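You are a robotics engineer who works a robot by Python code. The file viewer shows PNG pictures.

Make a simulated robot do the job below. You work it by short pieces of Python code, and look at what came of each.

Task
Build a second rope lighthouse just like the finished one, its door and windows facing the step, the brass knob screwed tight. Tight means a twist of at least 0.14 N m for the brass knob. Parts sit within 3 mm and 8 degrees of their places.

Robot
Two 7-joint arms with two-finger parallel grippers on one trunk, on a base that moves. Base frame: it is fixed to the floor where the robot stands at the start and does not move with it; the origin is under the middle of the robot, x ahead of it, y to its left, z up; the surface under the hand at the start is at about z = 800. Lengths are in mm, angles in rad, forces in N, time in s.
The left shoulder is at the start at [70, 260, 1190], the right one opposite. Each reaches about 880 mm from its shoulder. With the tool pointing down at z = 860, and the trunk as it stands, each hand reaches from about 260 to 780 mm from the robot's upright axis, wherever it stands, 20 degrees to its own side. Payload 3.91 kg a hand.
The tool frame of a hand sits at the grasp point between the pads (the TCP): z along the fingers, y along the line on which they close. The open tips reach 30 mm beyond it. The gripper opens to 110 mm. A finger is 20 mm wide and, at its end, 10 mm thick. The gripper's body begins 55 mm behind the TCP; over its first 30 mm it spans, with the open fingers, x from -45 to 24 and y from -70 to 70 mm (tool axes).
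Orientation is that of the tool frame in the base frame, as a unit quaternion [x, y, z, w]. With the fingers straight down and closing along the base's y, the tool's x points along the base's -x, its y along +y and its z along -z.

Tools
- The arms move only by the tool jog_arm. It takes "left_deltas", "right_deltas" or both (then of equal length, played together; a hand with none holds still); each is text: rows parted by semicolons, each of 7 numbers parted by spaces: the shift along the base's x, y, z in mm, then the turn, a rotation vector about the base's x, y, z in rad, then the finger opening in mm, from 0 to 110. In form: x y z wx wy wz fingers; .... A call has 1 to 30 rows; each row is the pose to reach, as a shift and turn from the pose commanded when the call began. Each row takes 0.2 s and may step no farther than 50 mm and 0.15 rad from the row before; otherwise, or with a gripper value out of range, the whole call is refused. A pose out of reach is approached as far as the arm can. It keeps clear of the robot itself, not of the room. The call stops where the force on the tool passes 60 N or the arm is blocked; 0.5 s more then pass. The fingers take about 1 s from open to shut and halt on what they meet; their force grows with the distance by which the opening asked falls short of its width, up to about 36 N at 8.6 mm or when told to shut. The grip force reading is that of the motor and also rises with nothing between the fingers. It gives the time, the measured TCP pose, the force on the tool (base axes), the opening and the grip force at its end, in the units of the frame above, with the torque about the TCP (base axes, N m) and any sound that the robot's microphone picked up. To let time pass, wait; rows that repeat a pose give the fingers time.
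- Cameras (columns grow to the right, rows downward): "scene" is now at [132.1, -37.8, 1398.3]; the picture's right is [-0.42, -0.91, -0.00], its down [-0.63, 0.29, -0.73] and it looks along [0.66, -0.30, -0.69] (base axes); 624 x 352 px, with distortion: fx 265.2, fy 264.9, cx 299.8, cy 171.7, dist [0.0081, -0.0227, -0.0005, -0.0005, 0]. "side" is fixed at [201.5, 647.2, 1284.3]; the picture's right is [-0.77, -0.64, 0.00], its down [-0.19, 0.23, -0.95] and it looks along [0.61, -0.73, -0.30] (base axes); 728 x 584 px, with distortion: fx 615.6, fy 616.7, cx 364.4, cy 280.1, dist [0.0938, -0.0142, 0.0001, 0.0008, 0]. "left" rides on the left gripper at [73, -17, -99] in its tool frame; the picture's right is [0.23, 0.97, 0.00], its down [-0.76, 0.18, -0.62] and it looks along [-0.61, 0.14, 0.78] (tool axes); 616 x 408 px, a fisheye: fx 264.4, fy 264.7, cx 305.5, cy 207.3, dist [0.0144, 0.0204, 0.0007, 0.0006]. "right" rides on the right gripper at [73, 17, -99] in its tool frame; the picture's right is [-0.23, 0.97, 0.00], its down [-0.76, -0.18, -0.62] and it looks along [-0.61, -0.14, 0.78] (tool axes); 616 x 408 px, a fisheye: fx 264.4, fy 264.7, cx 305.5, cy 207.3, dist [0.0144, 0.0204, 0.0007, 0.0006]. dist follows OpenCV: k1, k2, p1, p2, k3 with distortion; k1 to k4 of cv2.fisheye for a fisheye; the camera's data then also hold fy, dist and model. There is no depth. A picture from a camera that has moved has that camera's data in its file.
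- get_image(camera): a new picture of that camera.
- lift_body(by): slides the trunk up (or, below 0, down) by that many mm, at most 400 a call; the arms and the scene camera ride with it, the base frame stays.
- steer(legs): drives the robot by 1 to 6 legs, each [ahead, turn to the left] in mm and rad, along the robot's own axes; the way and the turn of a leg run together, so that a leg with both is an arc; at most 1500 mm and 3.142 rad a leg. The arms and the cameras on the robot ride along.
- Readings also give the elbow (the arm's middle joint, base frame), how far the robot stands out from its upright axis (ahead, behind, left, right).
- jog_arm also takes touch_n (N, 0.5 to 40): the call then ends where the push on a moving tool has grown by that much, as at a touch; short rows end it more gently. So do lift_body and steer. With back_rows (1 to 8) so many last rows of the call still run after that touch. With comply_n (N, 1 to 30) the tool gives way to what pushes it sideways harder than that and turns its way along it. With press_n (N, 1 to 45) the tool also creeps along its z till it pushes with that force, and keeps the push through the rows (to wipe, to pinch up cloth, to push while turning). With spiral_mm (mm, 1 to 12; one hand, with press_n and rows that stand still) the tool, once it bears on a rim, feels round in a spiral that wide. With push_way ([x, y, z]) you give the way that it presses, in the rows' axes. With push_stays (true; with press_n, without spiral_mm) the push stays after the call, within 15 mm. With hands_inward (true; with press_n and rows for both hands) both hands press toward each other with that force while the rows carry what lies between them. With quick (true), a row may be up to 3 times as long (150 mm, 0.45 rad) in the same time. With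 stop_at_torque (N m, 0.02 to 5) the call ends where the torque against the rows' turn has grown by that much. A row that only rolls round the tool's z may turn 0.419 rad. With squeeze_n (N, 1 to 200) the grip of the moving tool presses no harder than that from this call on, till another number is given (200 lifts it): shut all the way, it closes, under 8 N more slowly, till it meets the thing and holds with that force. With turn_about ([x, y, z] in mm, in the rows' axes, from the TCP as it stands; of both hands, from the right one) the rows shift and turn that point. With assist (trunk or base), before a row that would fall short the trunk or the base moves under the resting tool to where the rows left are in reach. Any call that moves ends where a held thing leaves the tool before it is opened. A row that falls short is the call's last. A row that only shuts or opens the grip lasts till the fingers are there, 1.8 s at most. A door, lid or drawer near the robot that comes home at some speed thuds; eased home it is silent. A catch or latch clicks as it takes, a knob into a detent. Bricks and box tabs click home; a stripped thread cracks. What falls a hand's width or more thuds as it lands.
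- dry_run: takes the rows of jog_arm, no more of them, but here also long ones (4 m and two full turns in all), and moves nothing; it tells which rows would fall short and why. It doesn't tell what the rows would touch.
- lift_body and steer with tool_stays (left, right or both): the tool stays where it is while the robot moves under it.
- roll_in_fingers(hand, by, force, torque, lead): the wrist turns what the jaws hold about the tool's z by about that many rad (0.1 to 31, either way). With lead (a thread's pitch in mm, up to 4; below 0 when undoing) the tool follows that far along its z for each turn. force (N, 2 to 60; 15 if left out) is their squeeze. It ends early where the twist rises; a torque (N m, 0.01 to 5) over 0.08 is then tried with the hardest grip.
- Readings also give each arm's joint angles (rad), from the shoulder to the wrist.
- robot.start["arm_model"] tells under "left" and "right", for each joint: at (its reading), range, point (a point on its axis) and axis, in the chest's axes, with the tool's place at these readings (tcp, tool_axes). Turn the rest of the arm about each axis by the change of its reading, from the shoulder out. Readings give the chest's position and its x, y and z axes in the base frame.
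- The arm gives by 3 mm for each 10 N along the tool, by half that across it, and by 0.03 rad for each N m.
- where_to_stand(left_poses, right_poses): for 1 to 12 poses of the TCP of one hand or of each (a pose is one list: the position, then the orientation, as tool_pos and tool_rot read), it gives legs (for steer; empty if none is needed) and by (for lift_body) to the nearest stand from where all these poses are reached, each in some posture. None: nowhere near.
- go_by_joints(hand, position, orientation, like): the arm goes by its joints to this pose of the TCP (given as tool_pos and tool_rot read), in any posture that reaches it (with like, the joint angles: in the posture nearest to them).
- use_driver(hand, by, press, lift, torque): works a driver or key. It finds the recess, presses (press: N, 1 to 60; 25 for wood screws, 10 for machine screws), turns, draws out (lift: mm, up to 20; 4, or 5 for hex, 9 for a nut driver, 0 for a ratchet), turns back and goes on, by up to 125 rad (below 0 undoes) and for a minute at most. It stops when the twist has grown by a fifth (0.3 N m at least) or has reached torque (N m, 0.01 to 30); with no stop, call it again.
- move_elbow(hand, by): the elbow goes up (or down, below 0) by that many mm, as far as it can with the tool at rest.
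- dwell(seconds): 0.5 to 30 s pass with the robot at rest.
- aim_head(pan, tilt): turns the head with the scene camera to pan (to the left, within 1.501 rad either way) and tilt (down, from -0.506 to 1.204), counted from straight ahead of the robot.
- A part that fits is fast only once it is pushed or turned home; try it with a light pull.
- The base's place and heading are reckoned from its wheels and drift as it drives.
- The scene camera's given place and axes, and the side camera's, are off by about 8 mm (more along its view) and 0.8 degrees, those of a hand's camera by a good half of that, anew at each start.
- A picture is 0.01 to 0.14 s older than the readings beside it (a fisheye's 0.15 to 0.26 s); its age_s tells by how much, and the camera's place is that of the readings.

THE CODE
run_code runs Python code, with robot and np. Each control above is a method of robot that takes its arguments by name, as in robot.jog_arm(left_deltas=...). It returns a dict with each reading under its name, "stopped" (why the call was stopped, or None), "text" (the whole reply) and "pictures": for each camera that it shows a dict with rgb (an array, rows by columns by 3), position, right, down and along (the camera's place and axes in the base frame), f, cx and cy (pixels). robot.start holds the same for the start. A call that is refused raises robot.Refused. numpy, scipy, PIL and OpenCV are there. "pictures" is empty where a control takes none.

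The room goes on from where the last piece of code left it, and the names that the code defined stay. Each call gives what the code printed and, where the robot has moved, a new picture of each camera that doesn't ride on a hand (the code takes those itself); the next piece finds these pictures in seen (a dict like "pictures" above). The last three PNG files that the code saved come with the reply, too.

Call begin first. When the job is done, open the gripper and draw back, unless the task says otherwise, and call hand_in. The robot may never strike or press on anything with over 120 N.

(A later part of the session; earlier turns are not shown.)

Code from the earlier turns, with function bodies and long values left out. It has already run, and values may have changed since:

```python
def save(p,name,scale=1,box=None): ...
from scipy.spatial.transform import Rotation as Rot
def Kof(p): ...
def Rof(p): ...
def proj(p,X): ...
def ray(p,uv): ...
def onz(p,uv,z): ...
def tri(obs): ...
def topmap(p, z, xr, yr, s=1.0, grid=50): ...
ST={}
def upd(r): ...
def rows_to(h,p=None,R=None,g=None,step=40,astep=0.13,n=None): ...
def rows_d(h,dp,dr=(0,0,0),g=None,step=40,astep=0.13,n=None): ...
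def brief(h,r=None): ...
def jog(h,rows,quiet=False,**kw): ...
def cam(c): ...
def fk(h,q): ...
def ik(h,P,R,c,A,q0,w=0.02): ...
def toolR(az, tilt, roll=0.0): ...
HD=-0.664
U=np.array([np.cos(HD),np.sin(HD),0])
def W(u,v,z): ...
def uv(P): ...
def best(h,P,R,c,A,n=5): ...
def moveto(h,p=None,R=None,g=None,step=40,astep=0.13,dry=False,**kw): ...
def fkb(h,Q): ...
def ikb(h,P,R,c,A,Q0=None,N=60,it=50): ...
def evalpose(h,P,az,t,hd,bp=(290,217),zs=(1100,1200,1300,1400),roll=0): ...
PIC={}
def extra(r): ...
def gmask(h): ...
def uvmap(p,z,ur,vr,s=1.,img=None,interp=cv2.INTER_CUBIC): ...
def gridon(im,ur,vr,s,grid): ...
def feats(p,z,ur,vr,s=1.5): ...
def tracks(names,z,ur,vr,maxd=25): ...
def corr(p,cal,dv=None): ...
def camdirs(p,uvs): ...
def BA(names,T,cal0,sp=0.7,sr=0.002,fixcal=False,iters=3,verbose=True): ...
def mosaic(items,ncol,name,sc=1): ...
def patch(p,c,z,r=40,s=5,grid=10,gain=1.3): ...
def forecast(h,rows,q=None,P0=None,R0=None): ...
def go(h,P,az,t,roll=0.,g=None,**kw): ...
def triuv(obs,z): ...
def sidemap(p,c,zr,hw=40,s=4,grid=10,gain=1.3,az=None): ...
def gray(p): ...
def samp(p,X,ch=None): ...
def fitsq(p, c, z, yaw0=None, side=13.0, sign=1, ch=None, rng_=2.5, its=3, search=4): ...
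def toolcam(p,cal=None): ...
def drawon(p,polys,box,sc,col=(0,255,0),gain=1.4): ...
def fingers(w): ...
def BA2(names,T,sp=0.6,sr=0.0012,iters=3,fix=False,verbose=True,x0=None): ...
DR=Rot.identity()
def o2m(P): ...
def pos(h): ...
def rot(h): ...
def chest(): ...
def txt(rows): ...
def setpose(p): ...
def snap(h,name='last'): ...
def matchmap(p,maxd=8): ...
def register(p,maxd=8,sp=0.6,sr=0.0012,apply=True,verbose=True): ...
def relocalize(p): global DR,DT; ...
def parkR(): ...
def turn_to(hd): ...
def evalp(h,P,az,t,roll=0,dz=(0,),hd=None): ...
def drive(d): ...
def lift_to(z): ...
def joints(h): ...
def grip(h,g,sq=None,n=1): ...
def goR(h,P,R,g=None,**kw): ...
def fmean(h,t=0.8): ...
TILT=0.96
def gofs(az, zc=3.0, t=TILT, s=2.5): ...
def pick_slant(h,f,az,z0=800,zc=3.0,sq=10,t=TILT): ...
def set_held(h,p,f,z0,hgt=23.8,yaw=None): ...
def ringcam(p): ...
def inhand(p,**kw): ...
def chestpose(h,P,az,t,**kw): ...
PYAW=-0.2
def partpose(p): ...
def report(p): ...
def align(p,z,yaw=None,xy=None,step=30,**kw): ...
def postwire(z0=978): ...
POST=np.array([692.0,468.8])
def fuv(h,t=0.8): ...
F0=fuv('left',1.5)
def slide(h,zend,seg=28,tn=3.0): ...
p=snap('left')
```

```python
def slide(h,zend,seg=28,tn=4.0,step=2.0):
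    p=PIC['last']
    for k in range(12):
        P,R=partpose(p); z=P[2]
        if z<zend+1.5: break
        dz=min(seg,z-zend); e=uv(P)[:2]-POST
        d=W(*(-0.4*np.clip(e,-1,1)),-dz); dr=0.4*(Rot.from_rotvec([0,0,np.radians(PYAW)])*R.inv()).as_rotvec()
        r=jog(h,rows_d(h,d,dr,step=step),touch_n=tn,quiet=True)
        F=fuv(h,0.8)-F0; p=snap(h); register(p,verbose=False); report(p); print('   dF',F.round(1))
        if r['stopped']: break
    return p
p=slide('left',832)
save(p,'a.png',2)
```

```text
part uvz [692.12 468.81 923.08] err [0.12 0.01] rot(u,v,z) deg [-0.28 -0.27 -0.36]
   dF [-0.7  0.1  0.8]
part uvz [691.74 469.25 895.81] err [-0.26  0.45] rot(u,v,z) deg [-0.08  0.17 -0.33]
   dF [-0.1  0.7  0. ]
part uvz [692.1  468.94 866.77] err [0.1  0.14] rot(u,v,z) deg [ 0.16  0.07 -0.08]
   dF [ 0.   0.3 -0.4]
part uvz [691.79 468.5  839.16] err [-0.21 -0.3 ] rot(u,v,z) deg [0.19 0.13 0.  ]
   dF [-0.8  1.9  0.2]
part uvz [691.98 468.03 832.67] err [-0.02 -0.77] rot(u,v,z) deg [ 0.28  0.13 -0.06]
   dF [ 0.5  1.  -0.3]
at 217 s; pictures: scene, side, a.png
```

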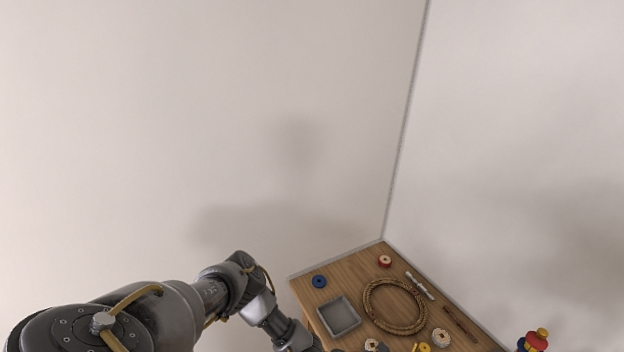

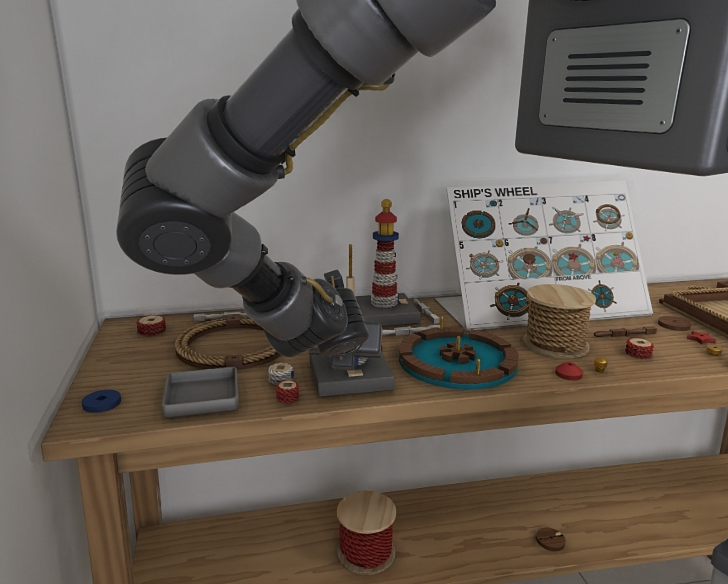

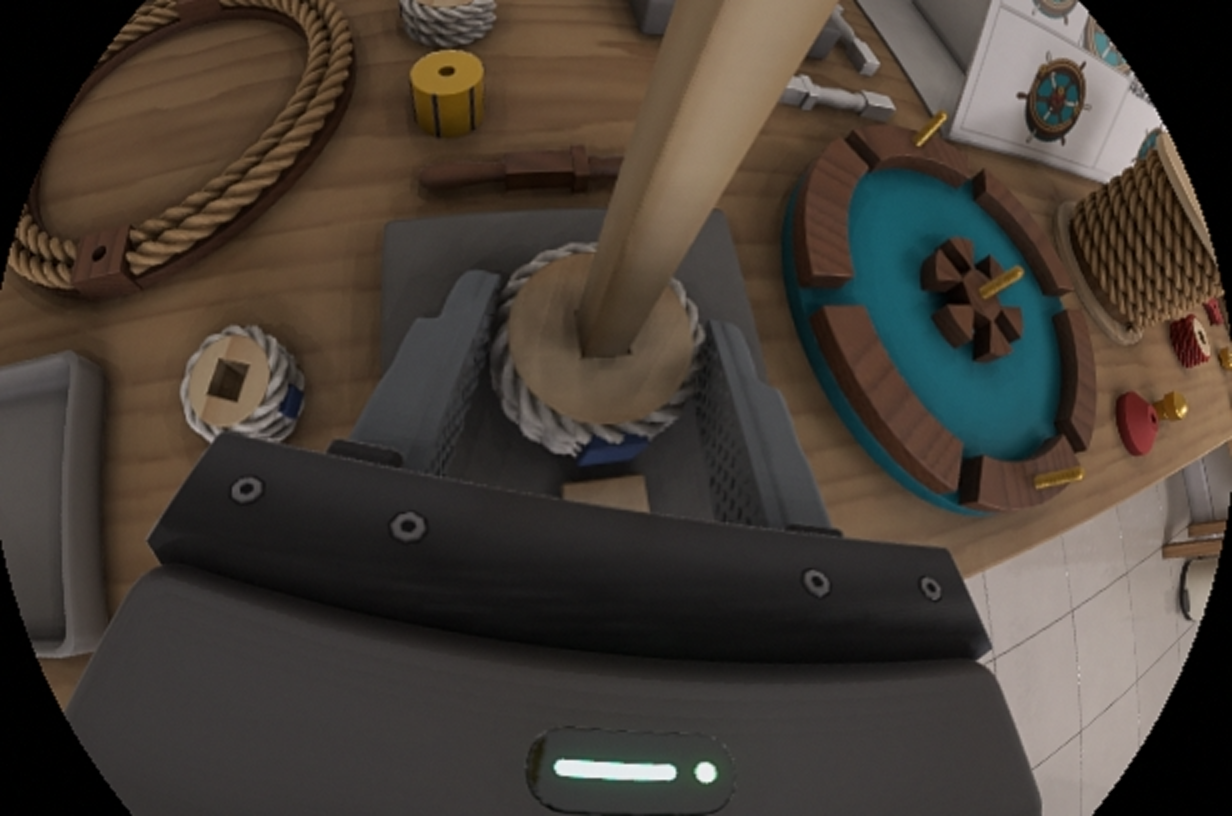

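```python
def seat(h,maxd=12,tn=4):
    r=jog(h,rows_d(h,(0,0,-maxd),step=1.0),touch_n=tn,quiet=True)
    F=fuv(h,0.8)-F0; p=snap(h); register(p,verbose=False); report(p); print('   dF',F.round(1)); return r,p
def retreat(h,g,d=75):
    grip(h,g)
    z=rot(h).as_matrix()[:,2]; jog(h,rows_d(h,-z*d,step=15),quiet=True)
jog('left',rows_d('left',W(0,0.4,0)),quiet=True)
r,p=seat('left')
assert r['stopped']
retreat('left',78)
p=snap('left'); register(p); save(drawon(p,postwire()[:1],(0,0,616,408),2),'a.png')
```

```text
left t 220.1 pos [826.5, -40.6, 855.0] F [0.1, -0.2, 0.7] T [-0.03, 0.01, 0.01] w 56.6 gf 8.4 elb [718.6, 320.8, 1160.5] stop stopped in row 8 (left hand): the force on the tool changed by as much as was asked; the commanded pose now lies on the row's line, as far along as the tool got
  >> stopped in row 8 (left hand): the force on the tool changed by as much as was asked; the commanded pose now lies on the row's line, as far along as the tool got
part uvz [690.92 468.73 827.05] err [-1.08 -0.07] rot(u,v,z) deg [ 0.02 -0.1  -0.08]
   dF [ 0.7 -0.6  1.1]
grip left w 77.9 gf 0.1 F [-1.2, -1.0, 0.7]
reg n 21 inl 13 med 0.97 d uvz [ 0.28 -0.86 -0.22] mrad [ 0.1  0.  -1.4]
at 224 s; pictures: scene, side, a.png
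```

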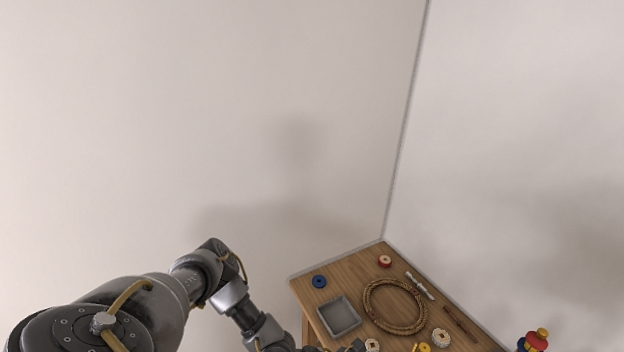

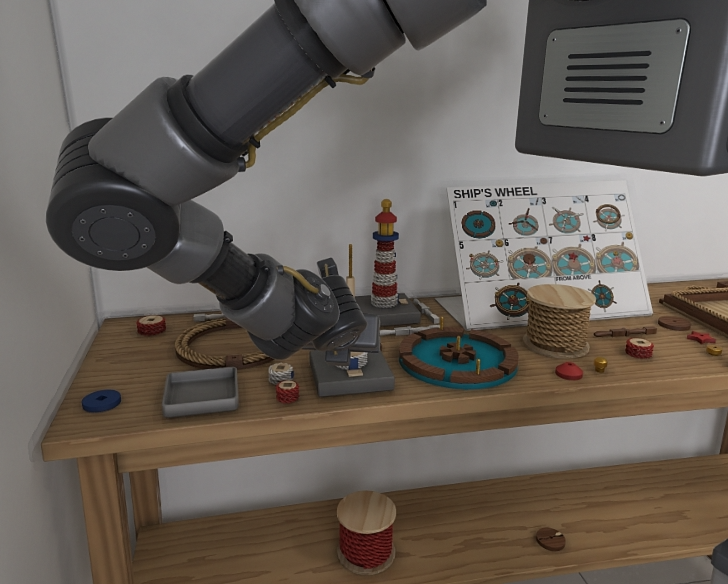

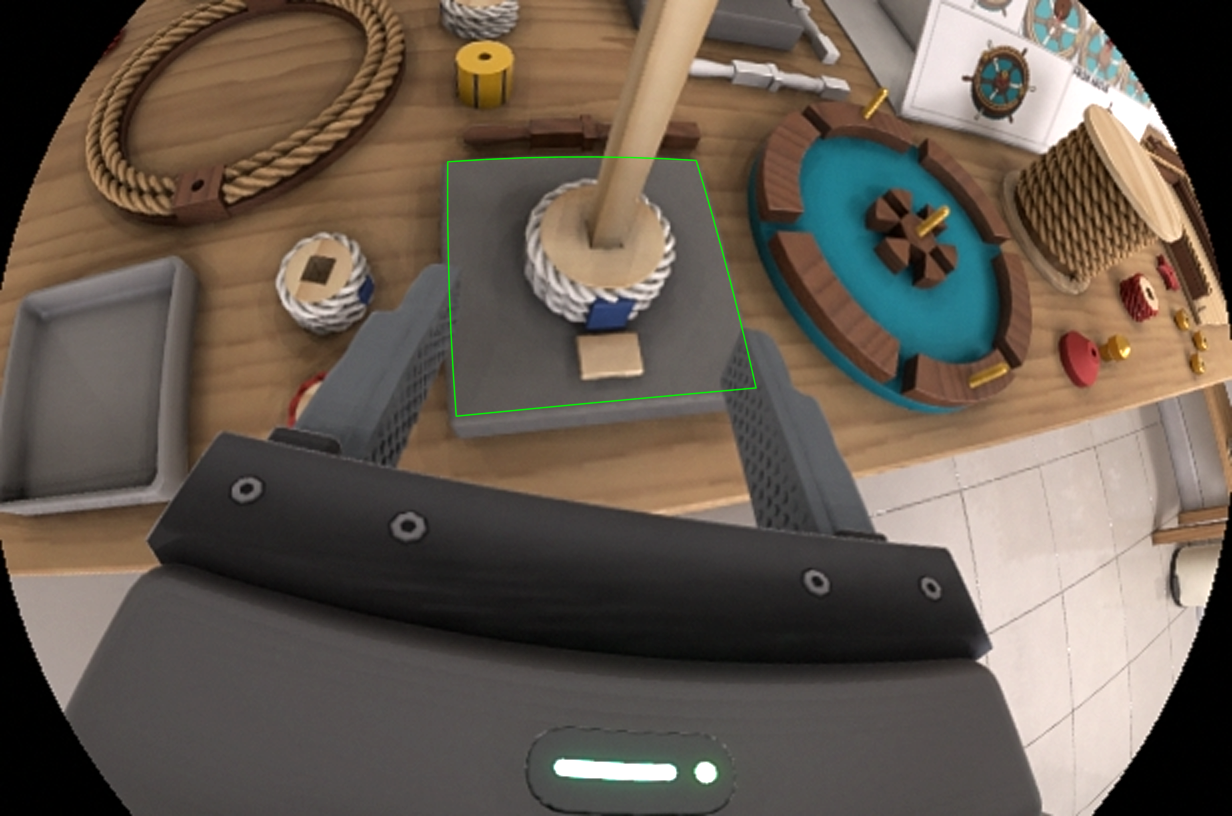

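```python
go('left',(630,530,1000),-0.3,TILT)
go('left',(690,540,1140),-0.15,0.8)
def toB():
    turn_to(-0.8); drive(55)
def toA():
    drive(-55); turn_to(-0.3)
toB()
go('left',(820,600,1170),0.0,0.3,0.0)
p=snap('left'); relocalize(p); register(p)
lift_to(1250)
save(p,'a.png',1.5)
```

```text
left uv [629.  532.3 999.8] elb [ 310.  785. 1259.] fc [ 311.  784. 1262.] q [ 1.05  0.88 -1.95  2.01  0.24 -0.58 -1.97] F [0.2, -0.5, 0.0] w 77.9
left uv [ 689.5  539.7 1139.4] elb [ 388.  782. 1395.] fc [ 391.  778. 1396.] q [ 1.58  0.76 -1.88  2.12 -0.62 -0.67 -1.05] F [-0.1, -0.1, -0.7] w 77.9
[296.6, 2.9, -0.803] None [606.0, 284.0, 574.0, 558.0] L [ 806.  268. 1138.] R [ 658. -183. 1278.]
[336.9, -40.7, -0.807] None [ 297.  173. 1402.]
left uv [ 811.8  600.6 1172.6] elb [ 560.  762. 1440.] fc [ 571.  759. 1438.] q [ 1.98  1.31 -1.98  2.04 -1.32 -0.14 -0.72] F [0.0, -0.8, 0.5] w 77.9
reg n 113 inl 39 med 5.11 d uvz [-0.69 -0.08  0.21] mrad [-0.4  0.3 -3.4]
DR 0.0046 DT [ 1.3 -3.   0. ]
reg n 74 inl 44 med 0.75 d uvz [ 0.02 -0.    0.24] mrad [-0.4  0.3  0.2]
trunk [333.3, -39.0, 1250.9] None L [ 811.  600. 1022.] R [ 709. -189. 1128.]
at 236 s; pictures: scene, side, a.png
```

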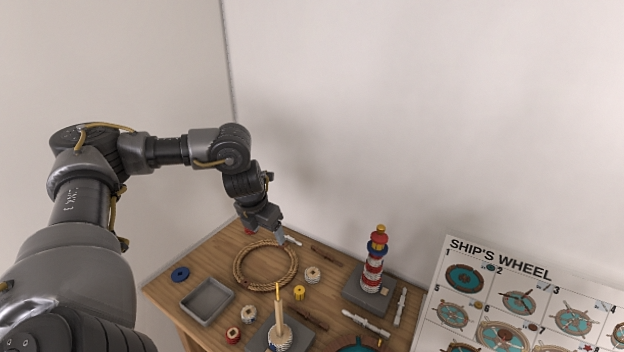

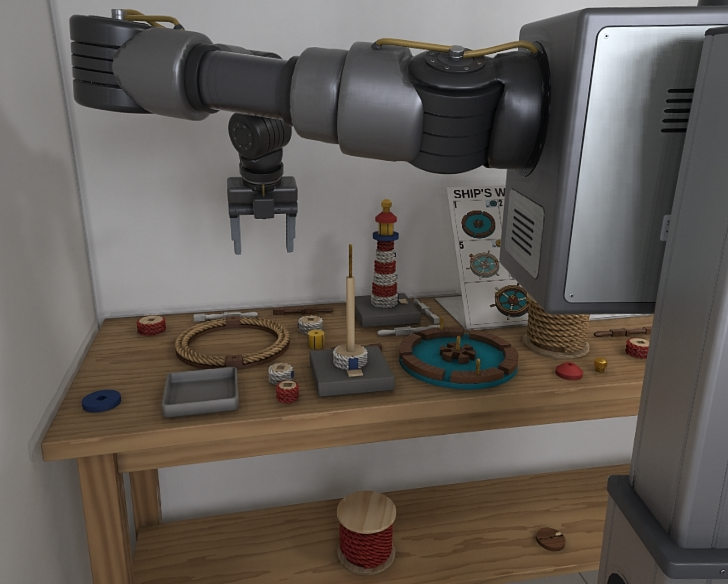

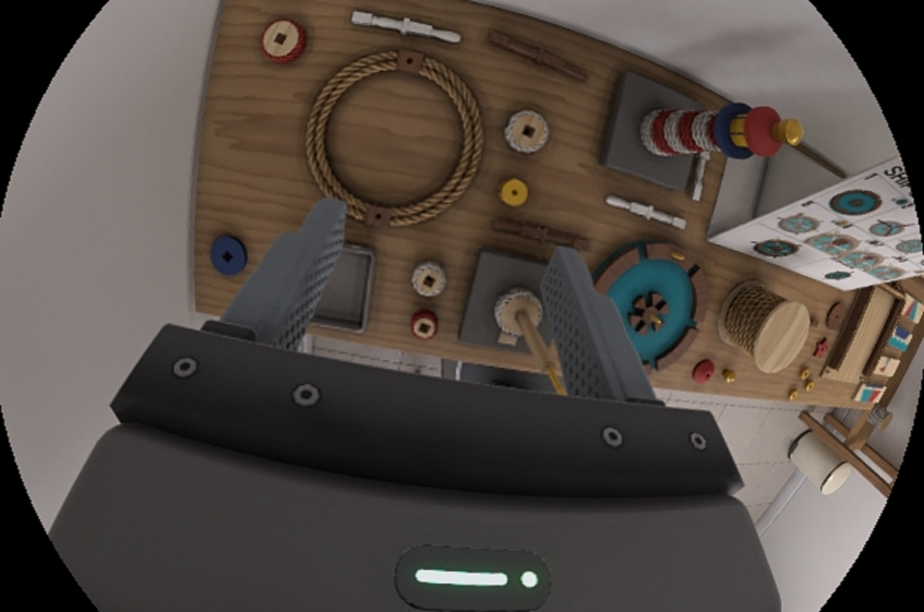

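```python
def pick_top(h,c,az,g,ztop=823.8,ztcp=833.5,sq=10,yaw0=None,fit=None,zhover=885):
    go(h,(c[0],c[1],zhover),az,0.0,g=g)
    p=snap(h); f=fitsq(p,c,ztop,yaw0) if fit is None else fit(p); print('part',f)
    d=W(f[0],f[1],ztcp)-p['tp']; dr=(toolR(HD+az,0)*p['tR'].inv()).as_rotvec()
    assert np.linalg.norm(d[:2])<6
    r=jog(h,rows_d(h,d,dr,step=5),touch_n=4,quiet=True)
    if r['stopped']: raise RuntimeError('touch')
    p=snap(h); f=fitsq(p,f,ztop,np.radians(f[2])) if fit is None else fit(p); print('part',f,'tcp',uv(p['tp']))
    return p,f
go('left',(880,540,950),-0.95,0.0,g=66)
p,f=pick_top('left',(906.8,511.3),-0.95,66)
save(p,'a.png',2)
```

```text
left uv [878.  539.5 949.2] elb [ 688.  659. 1290.] fc [ 688.  655. 1293.] q [ 1.78  0.88 -2.09  1.54 -1.22  0.14 -1.73] F [-0.1, 0.8, -0.5] w 66.5
left uv [909.2 512.5 884.7] elb [ 722.  618. 1252.] fc [ 720.  615. 1252.] q [ 1.61  0.75 -2.09  1.33 -1.1   0.15 -1.76] F [-0.6, 1.0, -0.5] w 66.5
part [905.687 511.623  -8.76   12.643   0.064]
part [905.739 512.081  -8.506  12.774   0.051] tcp [905.408 511.522 837.04 ]
at 243 s; pictures: scene, side, a.png
```

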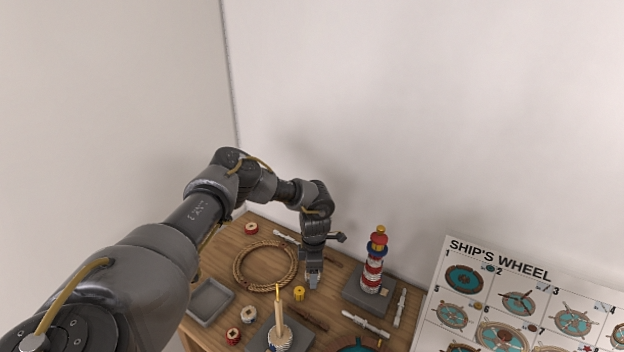

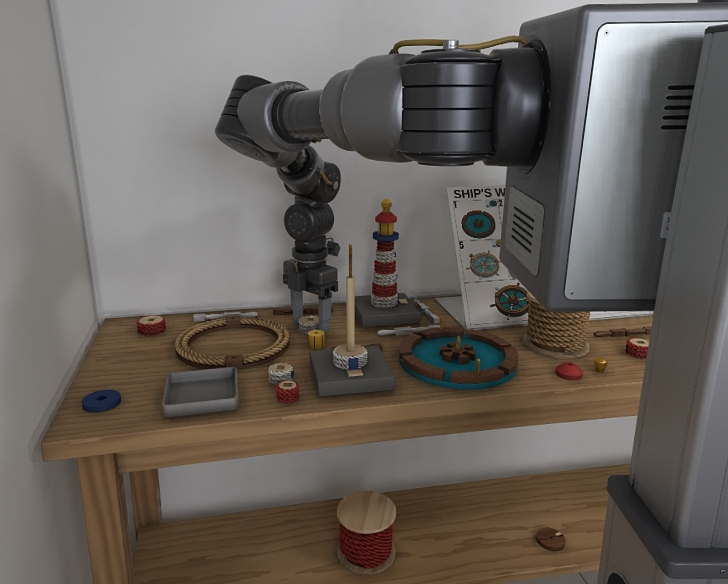

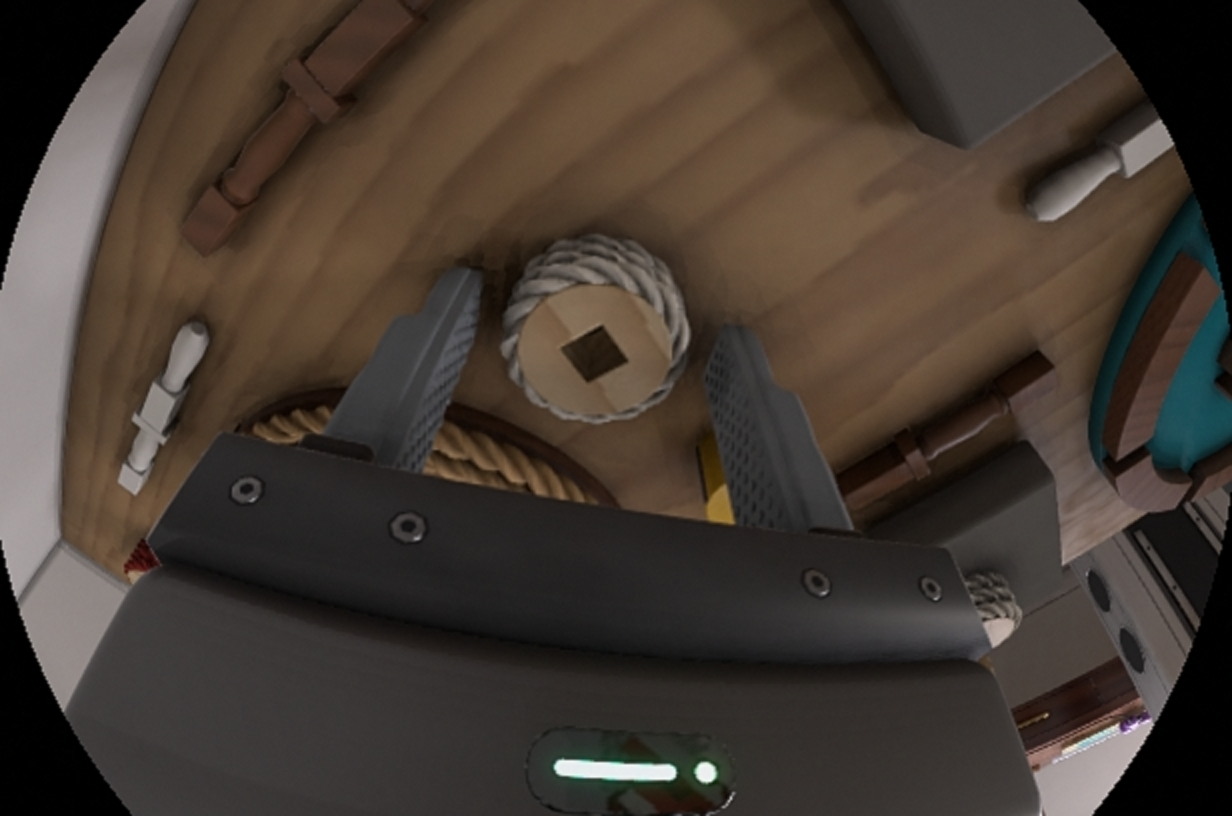

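```python
def putdown(h,zhold,g,up=70):
    # zhold: TCP height at which the part was taken from the bench
    jog(h,rows_d(h,(0,0,zhold+7-pos(h)[2]),step=20),quiet=True)
    r=jog(h,rows_d(h,(0,0,-13),step=1.0),touch_n=3.5,quiet=True); print('down at',uv(pos(h)),bool(r['stopped']))
    assert r['stopped']
    grip(h,g); jog(h,rows_d(h,(0,0,up),step=25),quiet=True)
grip('left',0,10); zh=pos('left')[2]
jog('left',rows_d('left',(0,0,60),step=20),quiet=True)
go('left',(852,662,897),-0.95+2.22,0.0)
putdown('left',zh,68)
p=snap('left'); fM=fitsq(p,(852,662),823.8); print(fM); save(p,'a.png',1.5)
evalp('left',(703,585,835),-0.5,0,dz=(1250,))
evalp('left',(681,860,831),-1.45,0,dz=(1250,))
```

```text
grip left w 49.0 gf 9.3 F [-0.2, 0.0, -0.4]
left uv [851.3 664.7 897. ] elb [ 633.  717. 1233.] fc [ 634.  716. 1232.] q [ 1.54  1.11 -1.84  1.36 -1.27  0.05  0.1 ] F [-0.1, -0.5, -1.2] w 49.0
left t 253.9 pos [1079.8, -1.1, 837.0] F [-0.3, 0.3, -0.1] T [-0.01, 0.06, 0.02] w 49.0 gf 9.0 elb [941.3, 160.3, 1202.2] stop stopped in row 12 (left hand): the force on the tool changed by as much as was asked; the commanded pose now lies on the row's line, as far along as the tool got
  >> stopped in row 12 (left hand): the force on the tool changed by as much as was asked; the commanded pose now lies on the row's line, as far along as the tool got
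down at [851.213 662.237 837.   ] True
grip left w 67.7 gf 0.1 F [-0.3, -0.3, 0.3]
[850.707 663.773  27.681  12.528   0.054]
left (703, 585, 835) -0.5 0
     z1250 m0.41 elb[ 589.  746. 1228.] j5[ 718.  598. 1100.] q[ 1.5  1.2 -2.2  2.  -1.  -0.3 -1.2]
left (681, 860, 831) -1.45 0
     z1250 m0.35 elb[ 692.  648. 1199.] j5[ 677.  859. 1098.] q[ 1.4  0.7  2.1  1.2  1.1  0.1 -1.7]
at 256 s; pictures: scene, side, a.png
```

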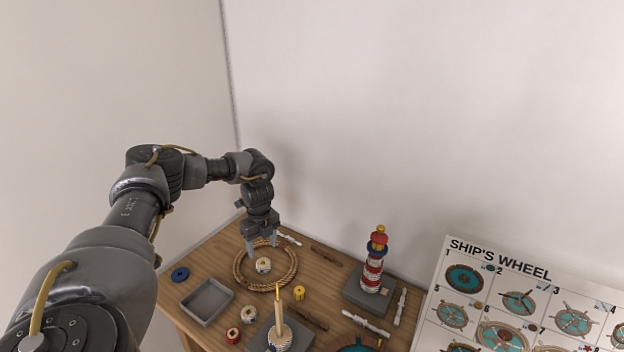

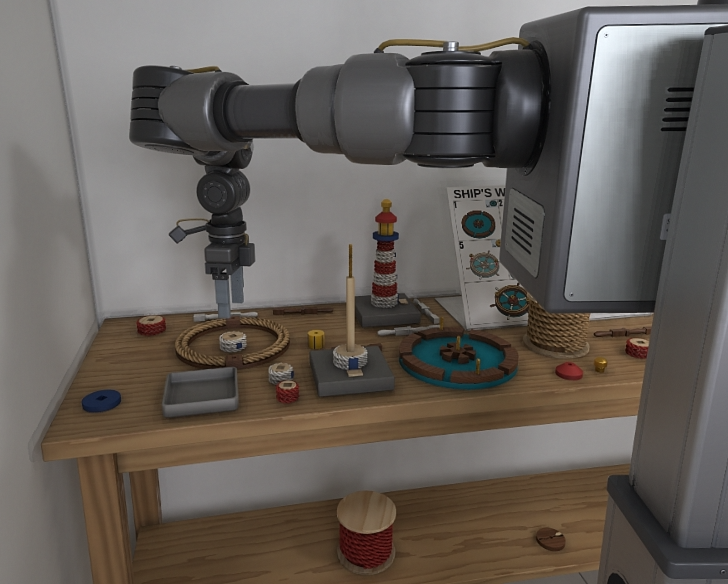

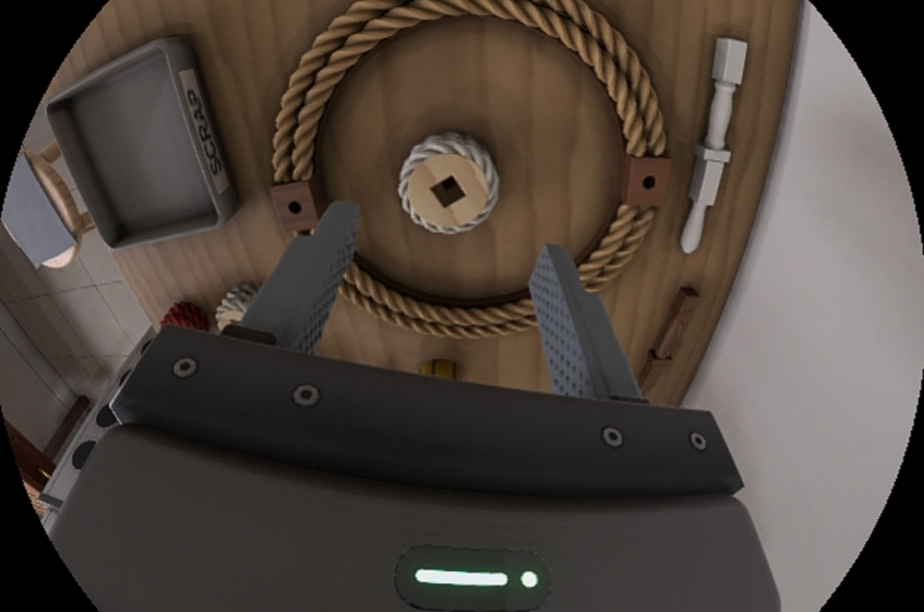

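```python
go('left',(730,600,910),0.8,0.0,g=58)
p,f=pick_top('left',(702.9,585.4),0.8,58,ztcp=834.5)
save(p,'a.png',2)
```

```text
left uv [730.2 599.6 909.8] elb [ 571.  762. 1236.] fc [ 569.  758. 1239.] q [ 1.51  1.31 -1.78  2.02 -1.33 -0.13  0.08] F [0.5, 0.3, -0.5] w 59.0
left uv [701.5 586.9 886.4] elb [ 561.  760. 1227.] fc [ 567.  760. 1227.] q [ 1.43  1.32 -1.8   2.1  -1.27 -0.22  0.13] F [-0.4, 0.0, -0.4] w 58.3
part [702.571 585.442 -18.272  12.713   0.104]
part [701.706 585.631 -17.991  12.865   0.06 ] tcp [700.513 584.015 833.905]
at 263 s; pictures: scene, side, a.png
```

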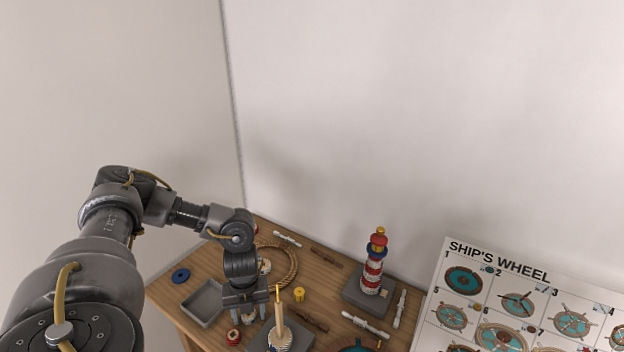

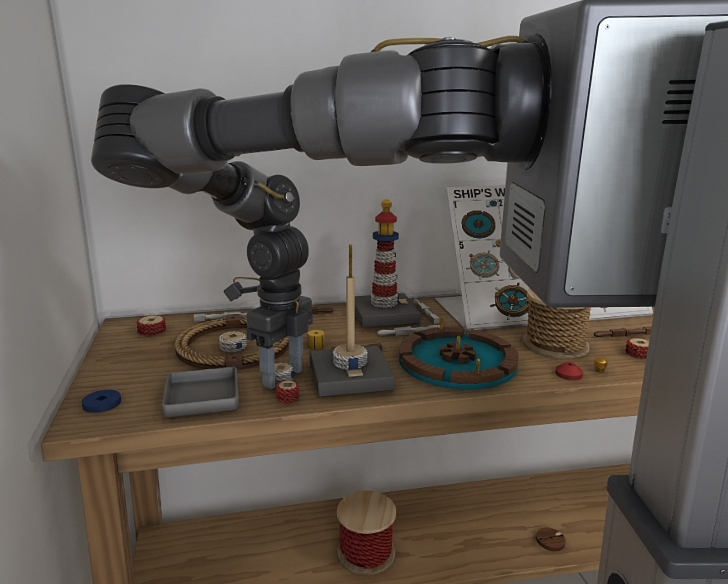

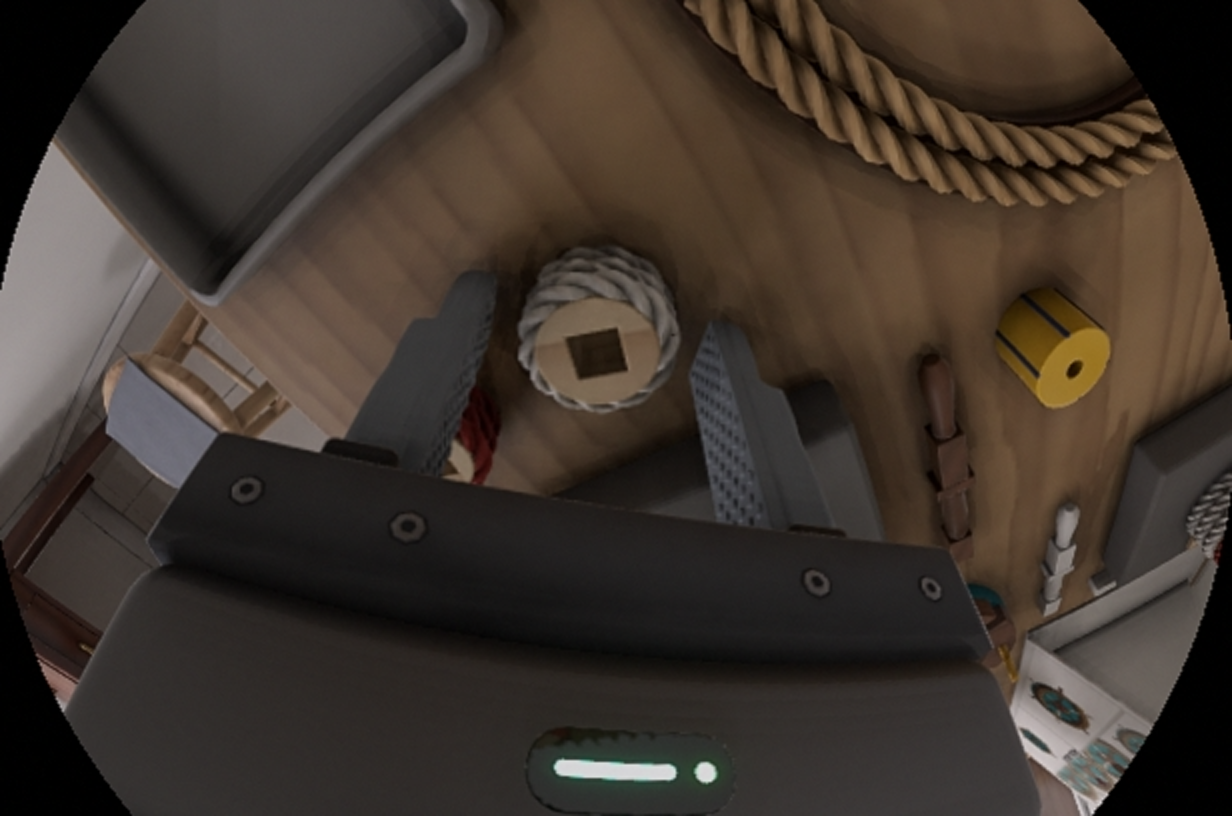

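```python
grip('left',0,10); zh=pos('left')[2]
jog('left',rows_d('left',(0,0,35),step=15),quiet=True)
go('left',(712,592,868),0.8-1.0,0.0)
putdown('left',zh,56)
p=snap('left'); fS=fitsq(p,(712,592),823.8); print(fS); save(p,'a.png',1.5)
```

```text
grip left w 40.3 gf 8.3 F [-0.2, -0.6, -0.3]
left uv [713.9 592.9 865.7] elb [ 569.  756. 1224.] fc [ 571.  756. 1224.] q [ 1.35  1.29 -1.81  2.   -1.18 -0.24 -0.96] F [-0.6, 0.4, -0.9] w 40.3
left t 270.5 pos [926.8, 28.7, 833.4] F [-0.3, -0.1, 0.0] T [0.01, -0.01, -0.03] w 40.3 gf 7.8 elb [918.4, 233.8, 1208.9] stop stopped in row 10 (left hand): the force on the tool changed by as much as was asked; the commanded pose now lies on the row's line, as far along as the tool got
  >> stopped in row 10 (left hand): the force on the tool changed by as much as was asked; the commanded pose now lies on the row's line, as far along as the tool got
down at [712.032 592.054 833.4  ] True
grip left w 56.4 gf 0.0 F [0.4, 0.2, 0.6]
[714.022 594.198  14.725  12.674   0.082]
at 273 s; pictures: scene, side, a.png
```

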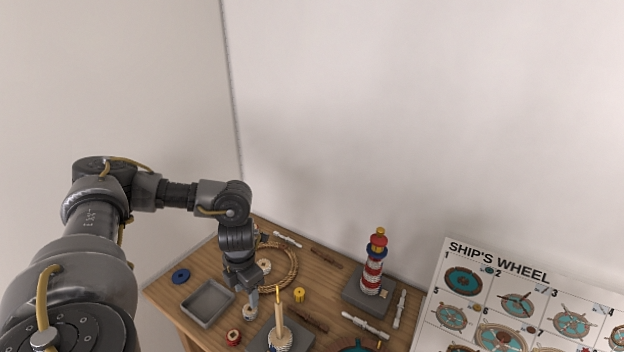

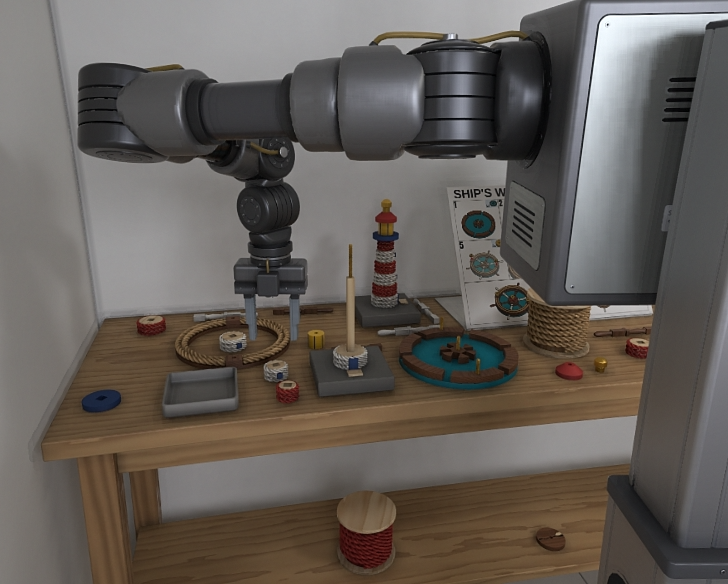

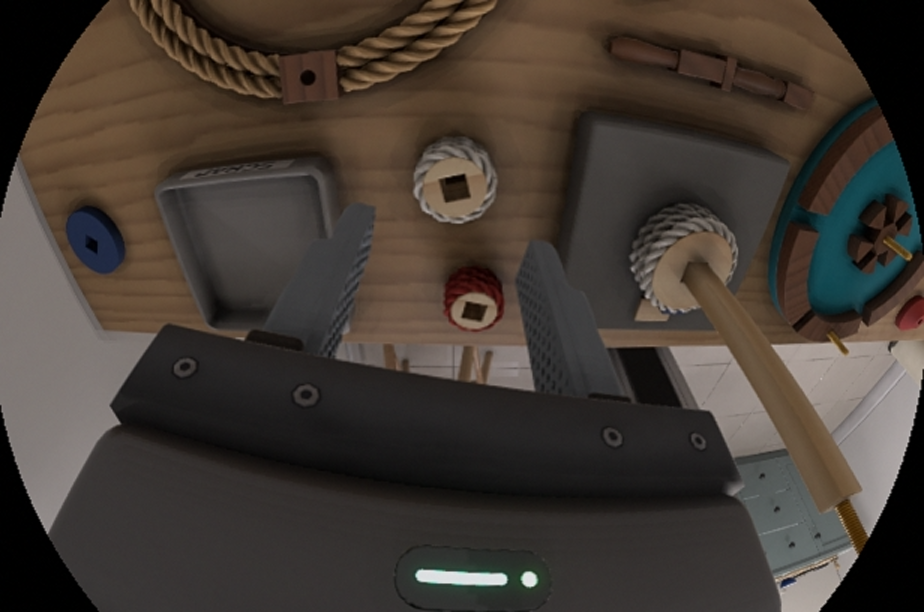

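```python
go('left',(850,690,950),0.4,0.4,g=72)
AZ=0.95
goR('left',W(962.5,819.5,800+55)+gofs(AZ),toolR(HD+AZ,TILT),g=72)
p=snap('left'); f=fitsq(p,(962.5,819.5),823.8); print(f,uv(p['tp'])); print(np.array([uv(j) for j in joints('left')]).round()); save(p,'a.png',1.5)
```

```text
left uv [848.7 687.  949.3] elb [ 557.  767. 1240.] fc [ 556.  765. 1244.] q [ 1.44  1.35 -1.62  1.74 -1.15 -0.37 -0.69] F [-1.0, -0.4, -0.1] w 72.2
left uv [950.7 806.8 885.2] elb [ 628.  712. 1184.] fc [ 628.  710. 1178.] q [ 1.22  1.07 -1.78  1.18 -0.6  -0.85 -0.53] F [0.3, 0.2, 0.1] w 72.2
[961.083 819.582 -17.144  12.748   0.111] [951.582 807.546 885.268]
[[ 381.  352. 1263.]
 [ 391.  424. 1263.]
 [ 456.  515. 1244.]
 [ 629.  710. 1185.]
 [ 829.  688. 1066.]
 [ 861.  681.  995.]
 [ 887.  718.  964.]]
at 277 s; pictures: scene, side, a.png
```

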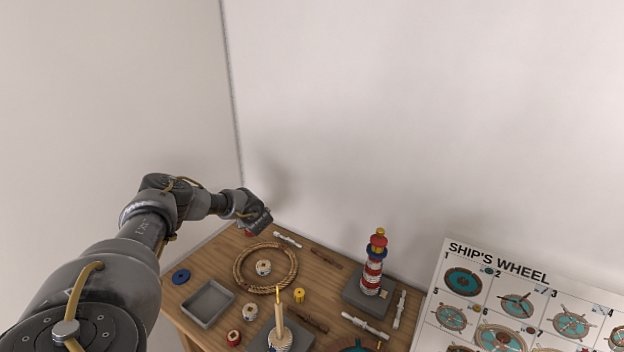

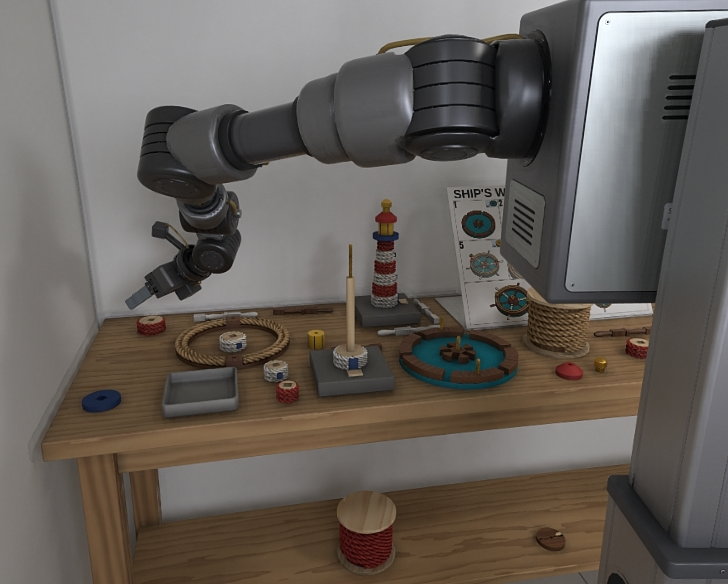

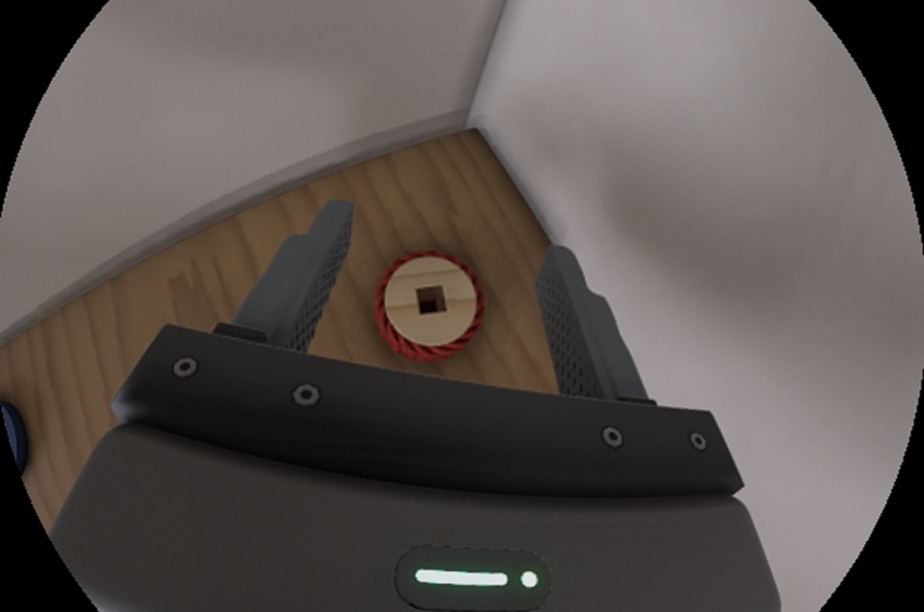

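```python
def take_slant(h,f,az,yawadd=0,lift=110):
    f=pick_slant(h,f,az)
    grip(h,0,10)
    p=snap(h); f=fitsq(p,f,823.8,np.radians(f[2])); print(f,uv(p['tp']),'in tool',p['tR'].inv().apply(W(f[0],f[1],812)-p['tp']))
    set_held(h,p,f,800,yaw=f[2]+yawadd)
    jog(h,rows_d(h,(0,0,lift),step=20),quiet=True)
    p=snap(h); print('inhand',inhand(p),ST[h+'_width']); return p
p=take_slant('left',f,AZ,yawadd=90); save(p,'a.png',1.5)
```

```text
ring [961.436 820.199 -17.088  12.724   0.086] d [  0.273  -2.571 -11.563]
grip left w 52.8 gf 9.7 F [-1.6, -0.6, -0.5]
[963.308 818.765 -17.467  12.661   0.067] [953.287 805.191 828.142] in tool [-3.626  0.337 23.064]
held [-13.48    0.345  29.913]
inhand [-0.089  0.037  0.828 12.738  0.218] 52.7
at 285 s; pictures: scene, side, a.png
```

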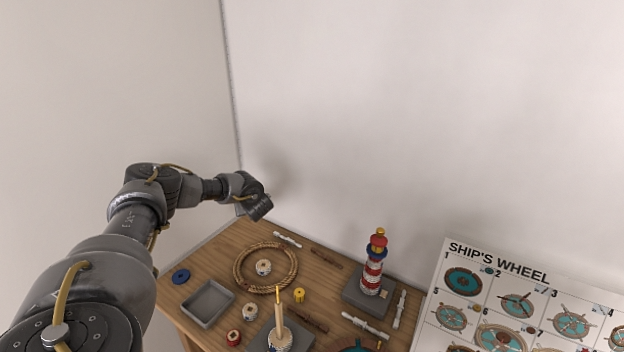

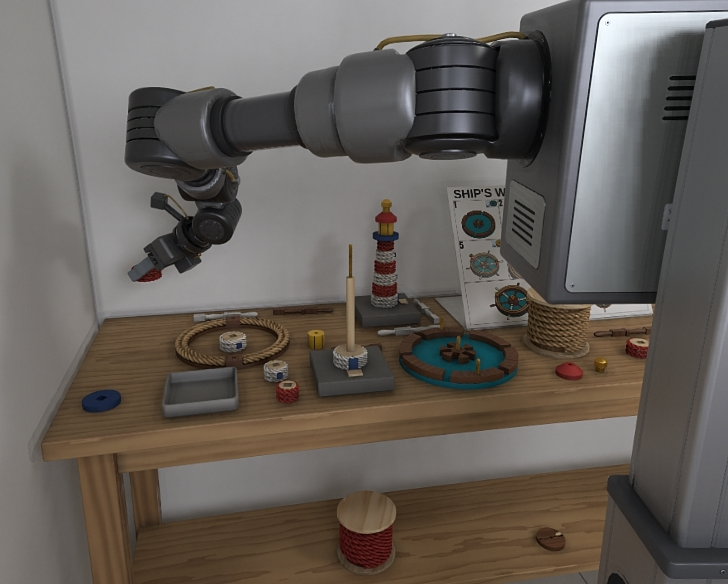

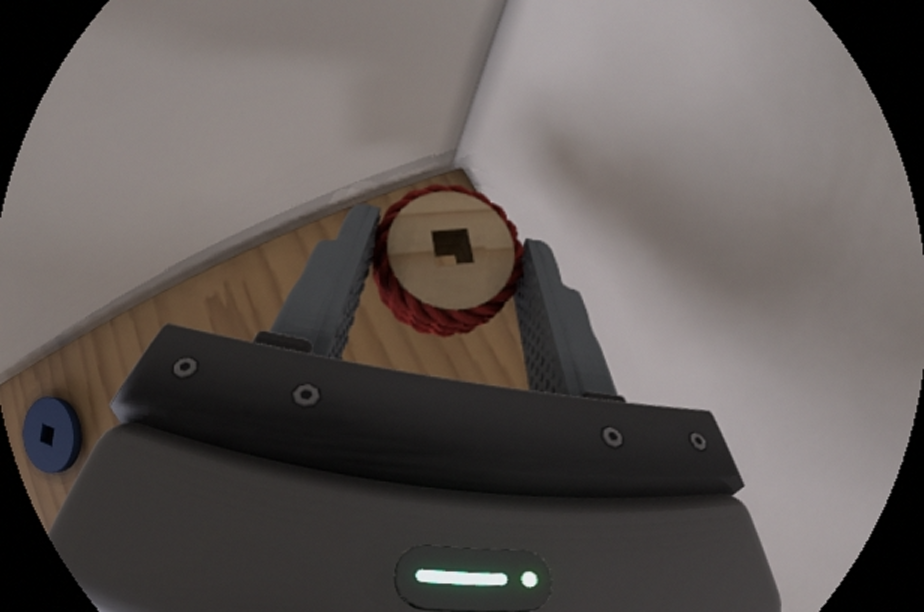

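```python
lift_to(1400)
go('left',(890,680,1140),0.5,TILT)
chestpose('left',(540,130,-260),-0.5,TILT)
toA()
p=snap('left'); relocalize(p); register(p); print(inhand(p)); report(p)
def tipview(p): return patch(ringcam(p),(0,0),1033-uv(partpose(p)[0])[2],12,20,2,1.5)
def thread(h):
    p=PIC['last']
    align(p,1043); p=snap(h); register(p); report(p)
    align(p,1009,step=4,touch_n=3.5); p=snap(h); register(p); report(p); print('inhand',inhand(p)); a=tipview(p)
    align(p,983,step=4,touch_n=3.5); p=snap(h); register(p); report(p); b=tipview(p)
    mosaic([a,b,drawon(p,postwire(),(230,90,380,250),3)],3,'a.png'); return p
p=thread('left')
```

```text
trunk [335.2, -37.2, 1396.3] None L [ 953.  803. 1077.] R [ 712. -190. 1264.]
left uv [ 887.3  678.2 1139. ] elb [ 544.  771. 1377.] fc [ 547.  771. 1378.] q [ 1.4   1.38 -1.7   1.97 -0.75 -1.   -0.69] F [0.2, -0.1, 0.5] w 52.7
left uv [ 839.9  230.  1141. ] elb [ 716.  614. 1332.] fc [ 712.  612. 1328.] q [ 1.37  0.74 -1.7   2.2  -0.55 -0.92 -1.18] F [0.7, 0.1, 0.3] w 52.7
[294.9, 0.5, -0.808] None [ 228.  183. 1396.]
[298.3, 0.0, -0.307] None [586.0, 284.0, 564.0, 559.0] L [ 693.  496. 1140.] R [ 779.   65. 1267.]
reg n 84 inl 51 med 0.55 d uvz [ 1.52 -0.54  0.48] mrad [-0.8  0.2  5.1]
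DR -0.0005 DT [0.4 2.6 0. ]
reg n 67 inl 51 med 0.44 d uvz [-0.02  0.    0.45] mrad [-0.9  0.2  0.1]
[-0.198  0.071  0.46  12.77   0.143]
part uvz [ 710.09  493.59 1112.87] err [18.09 24.79] rot(u,v,z) deg [0.29 0.49 9.69]
left uv [ 678.1  473.5 1071.4] elb [ 364.  772. 1262.] fc [ 363.  770. 1266.] q [ 1.11  0.78 -1.69  2.12 -0.15 -0.78 -1.72] F [-0.3, -0.5, -0.3] w 52.7
reg n 122 inl 94 med 0.35 d uvz [-1.21  1.16  1.24] mrad [ 0.4  0.4 -0. ]
part uvz [ 691.95  468.74 1043.43] err [-0.05 -0.06] rot(u,v,z) deg [0.01 0.   0.09]
left uv [ 677.7  473.  1036.6] elb [ 357.  766. 1245.] fc [ 357.  763. 1241.] q [ 1.04  0.77 -1.72  2.05 -0.03 -0.73 -1.84] F [-0.2, 0.3, -0.7] w 52.7
reg n 120 inl 85 med 0.38 d uvz [ 0.05  0.6  -0.2 ] mrad [0.3 0.3 1.2]
part uvz [ 691.67  468.87 1008.92] err [-0.33  0.07] rot(u,v,z) deg [-0.01 -0.01 -0.41]
inhand [-0.082 -0.016  0.263 12.637  0.138]
left uv [ 675.8  473.1 1012.4] elb [ 352.  760. 1226.] fc [ 356.  756. 1227.] q [ 0.98  0.75 -1.73  1.99  0.05 -0.69 -1.92] F [-0.2, 0.1, -0.4] w 52.7
reg n 118 inl 87 med 0.42 d uvz [-0.75  1.2   0.93] mrad [0.5 0.  0.4]
part uvz [691.7  469.52 983.43] err [-0.3   0.72] rot(u,v,z) deg [-0.   0.  -0.4]
at 303 s; pictures: scene, side, a.png
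```

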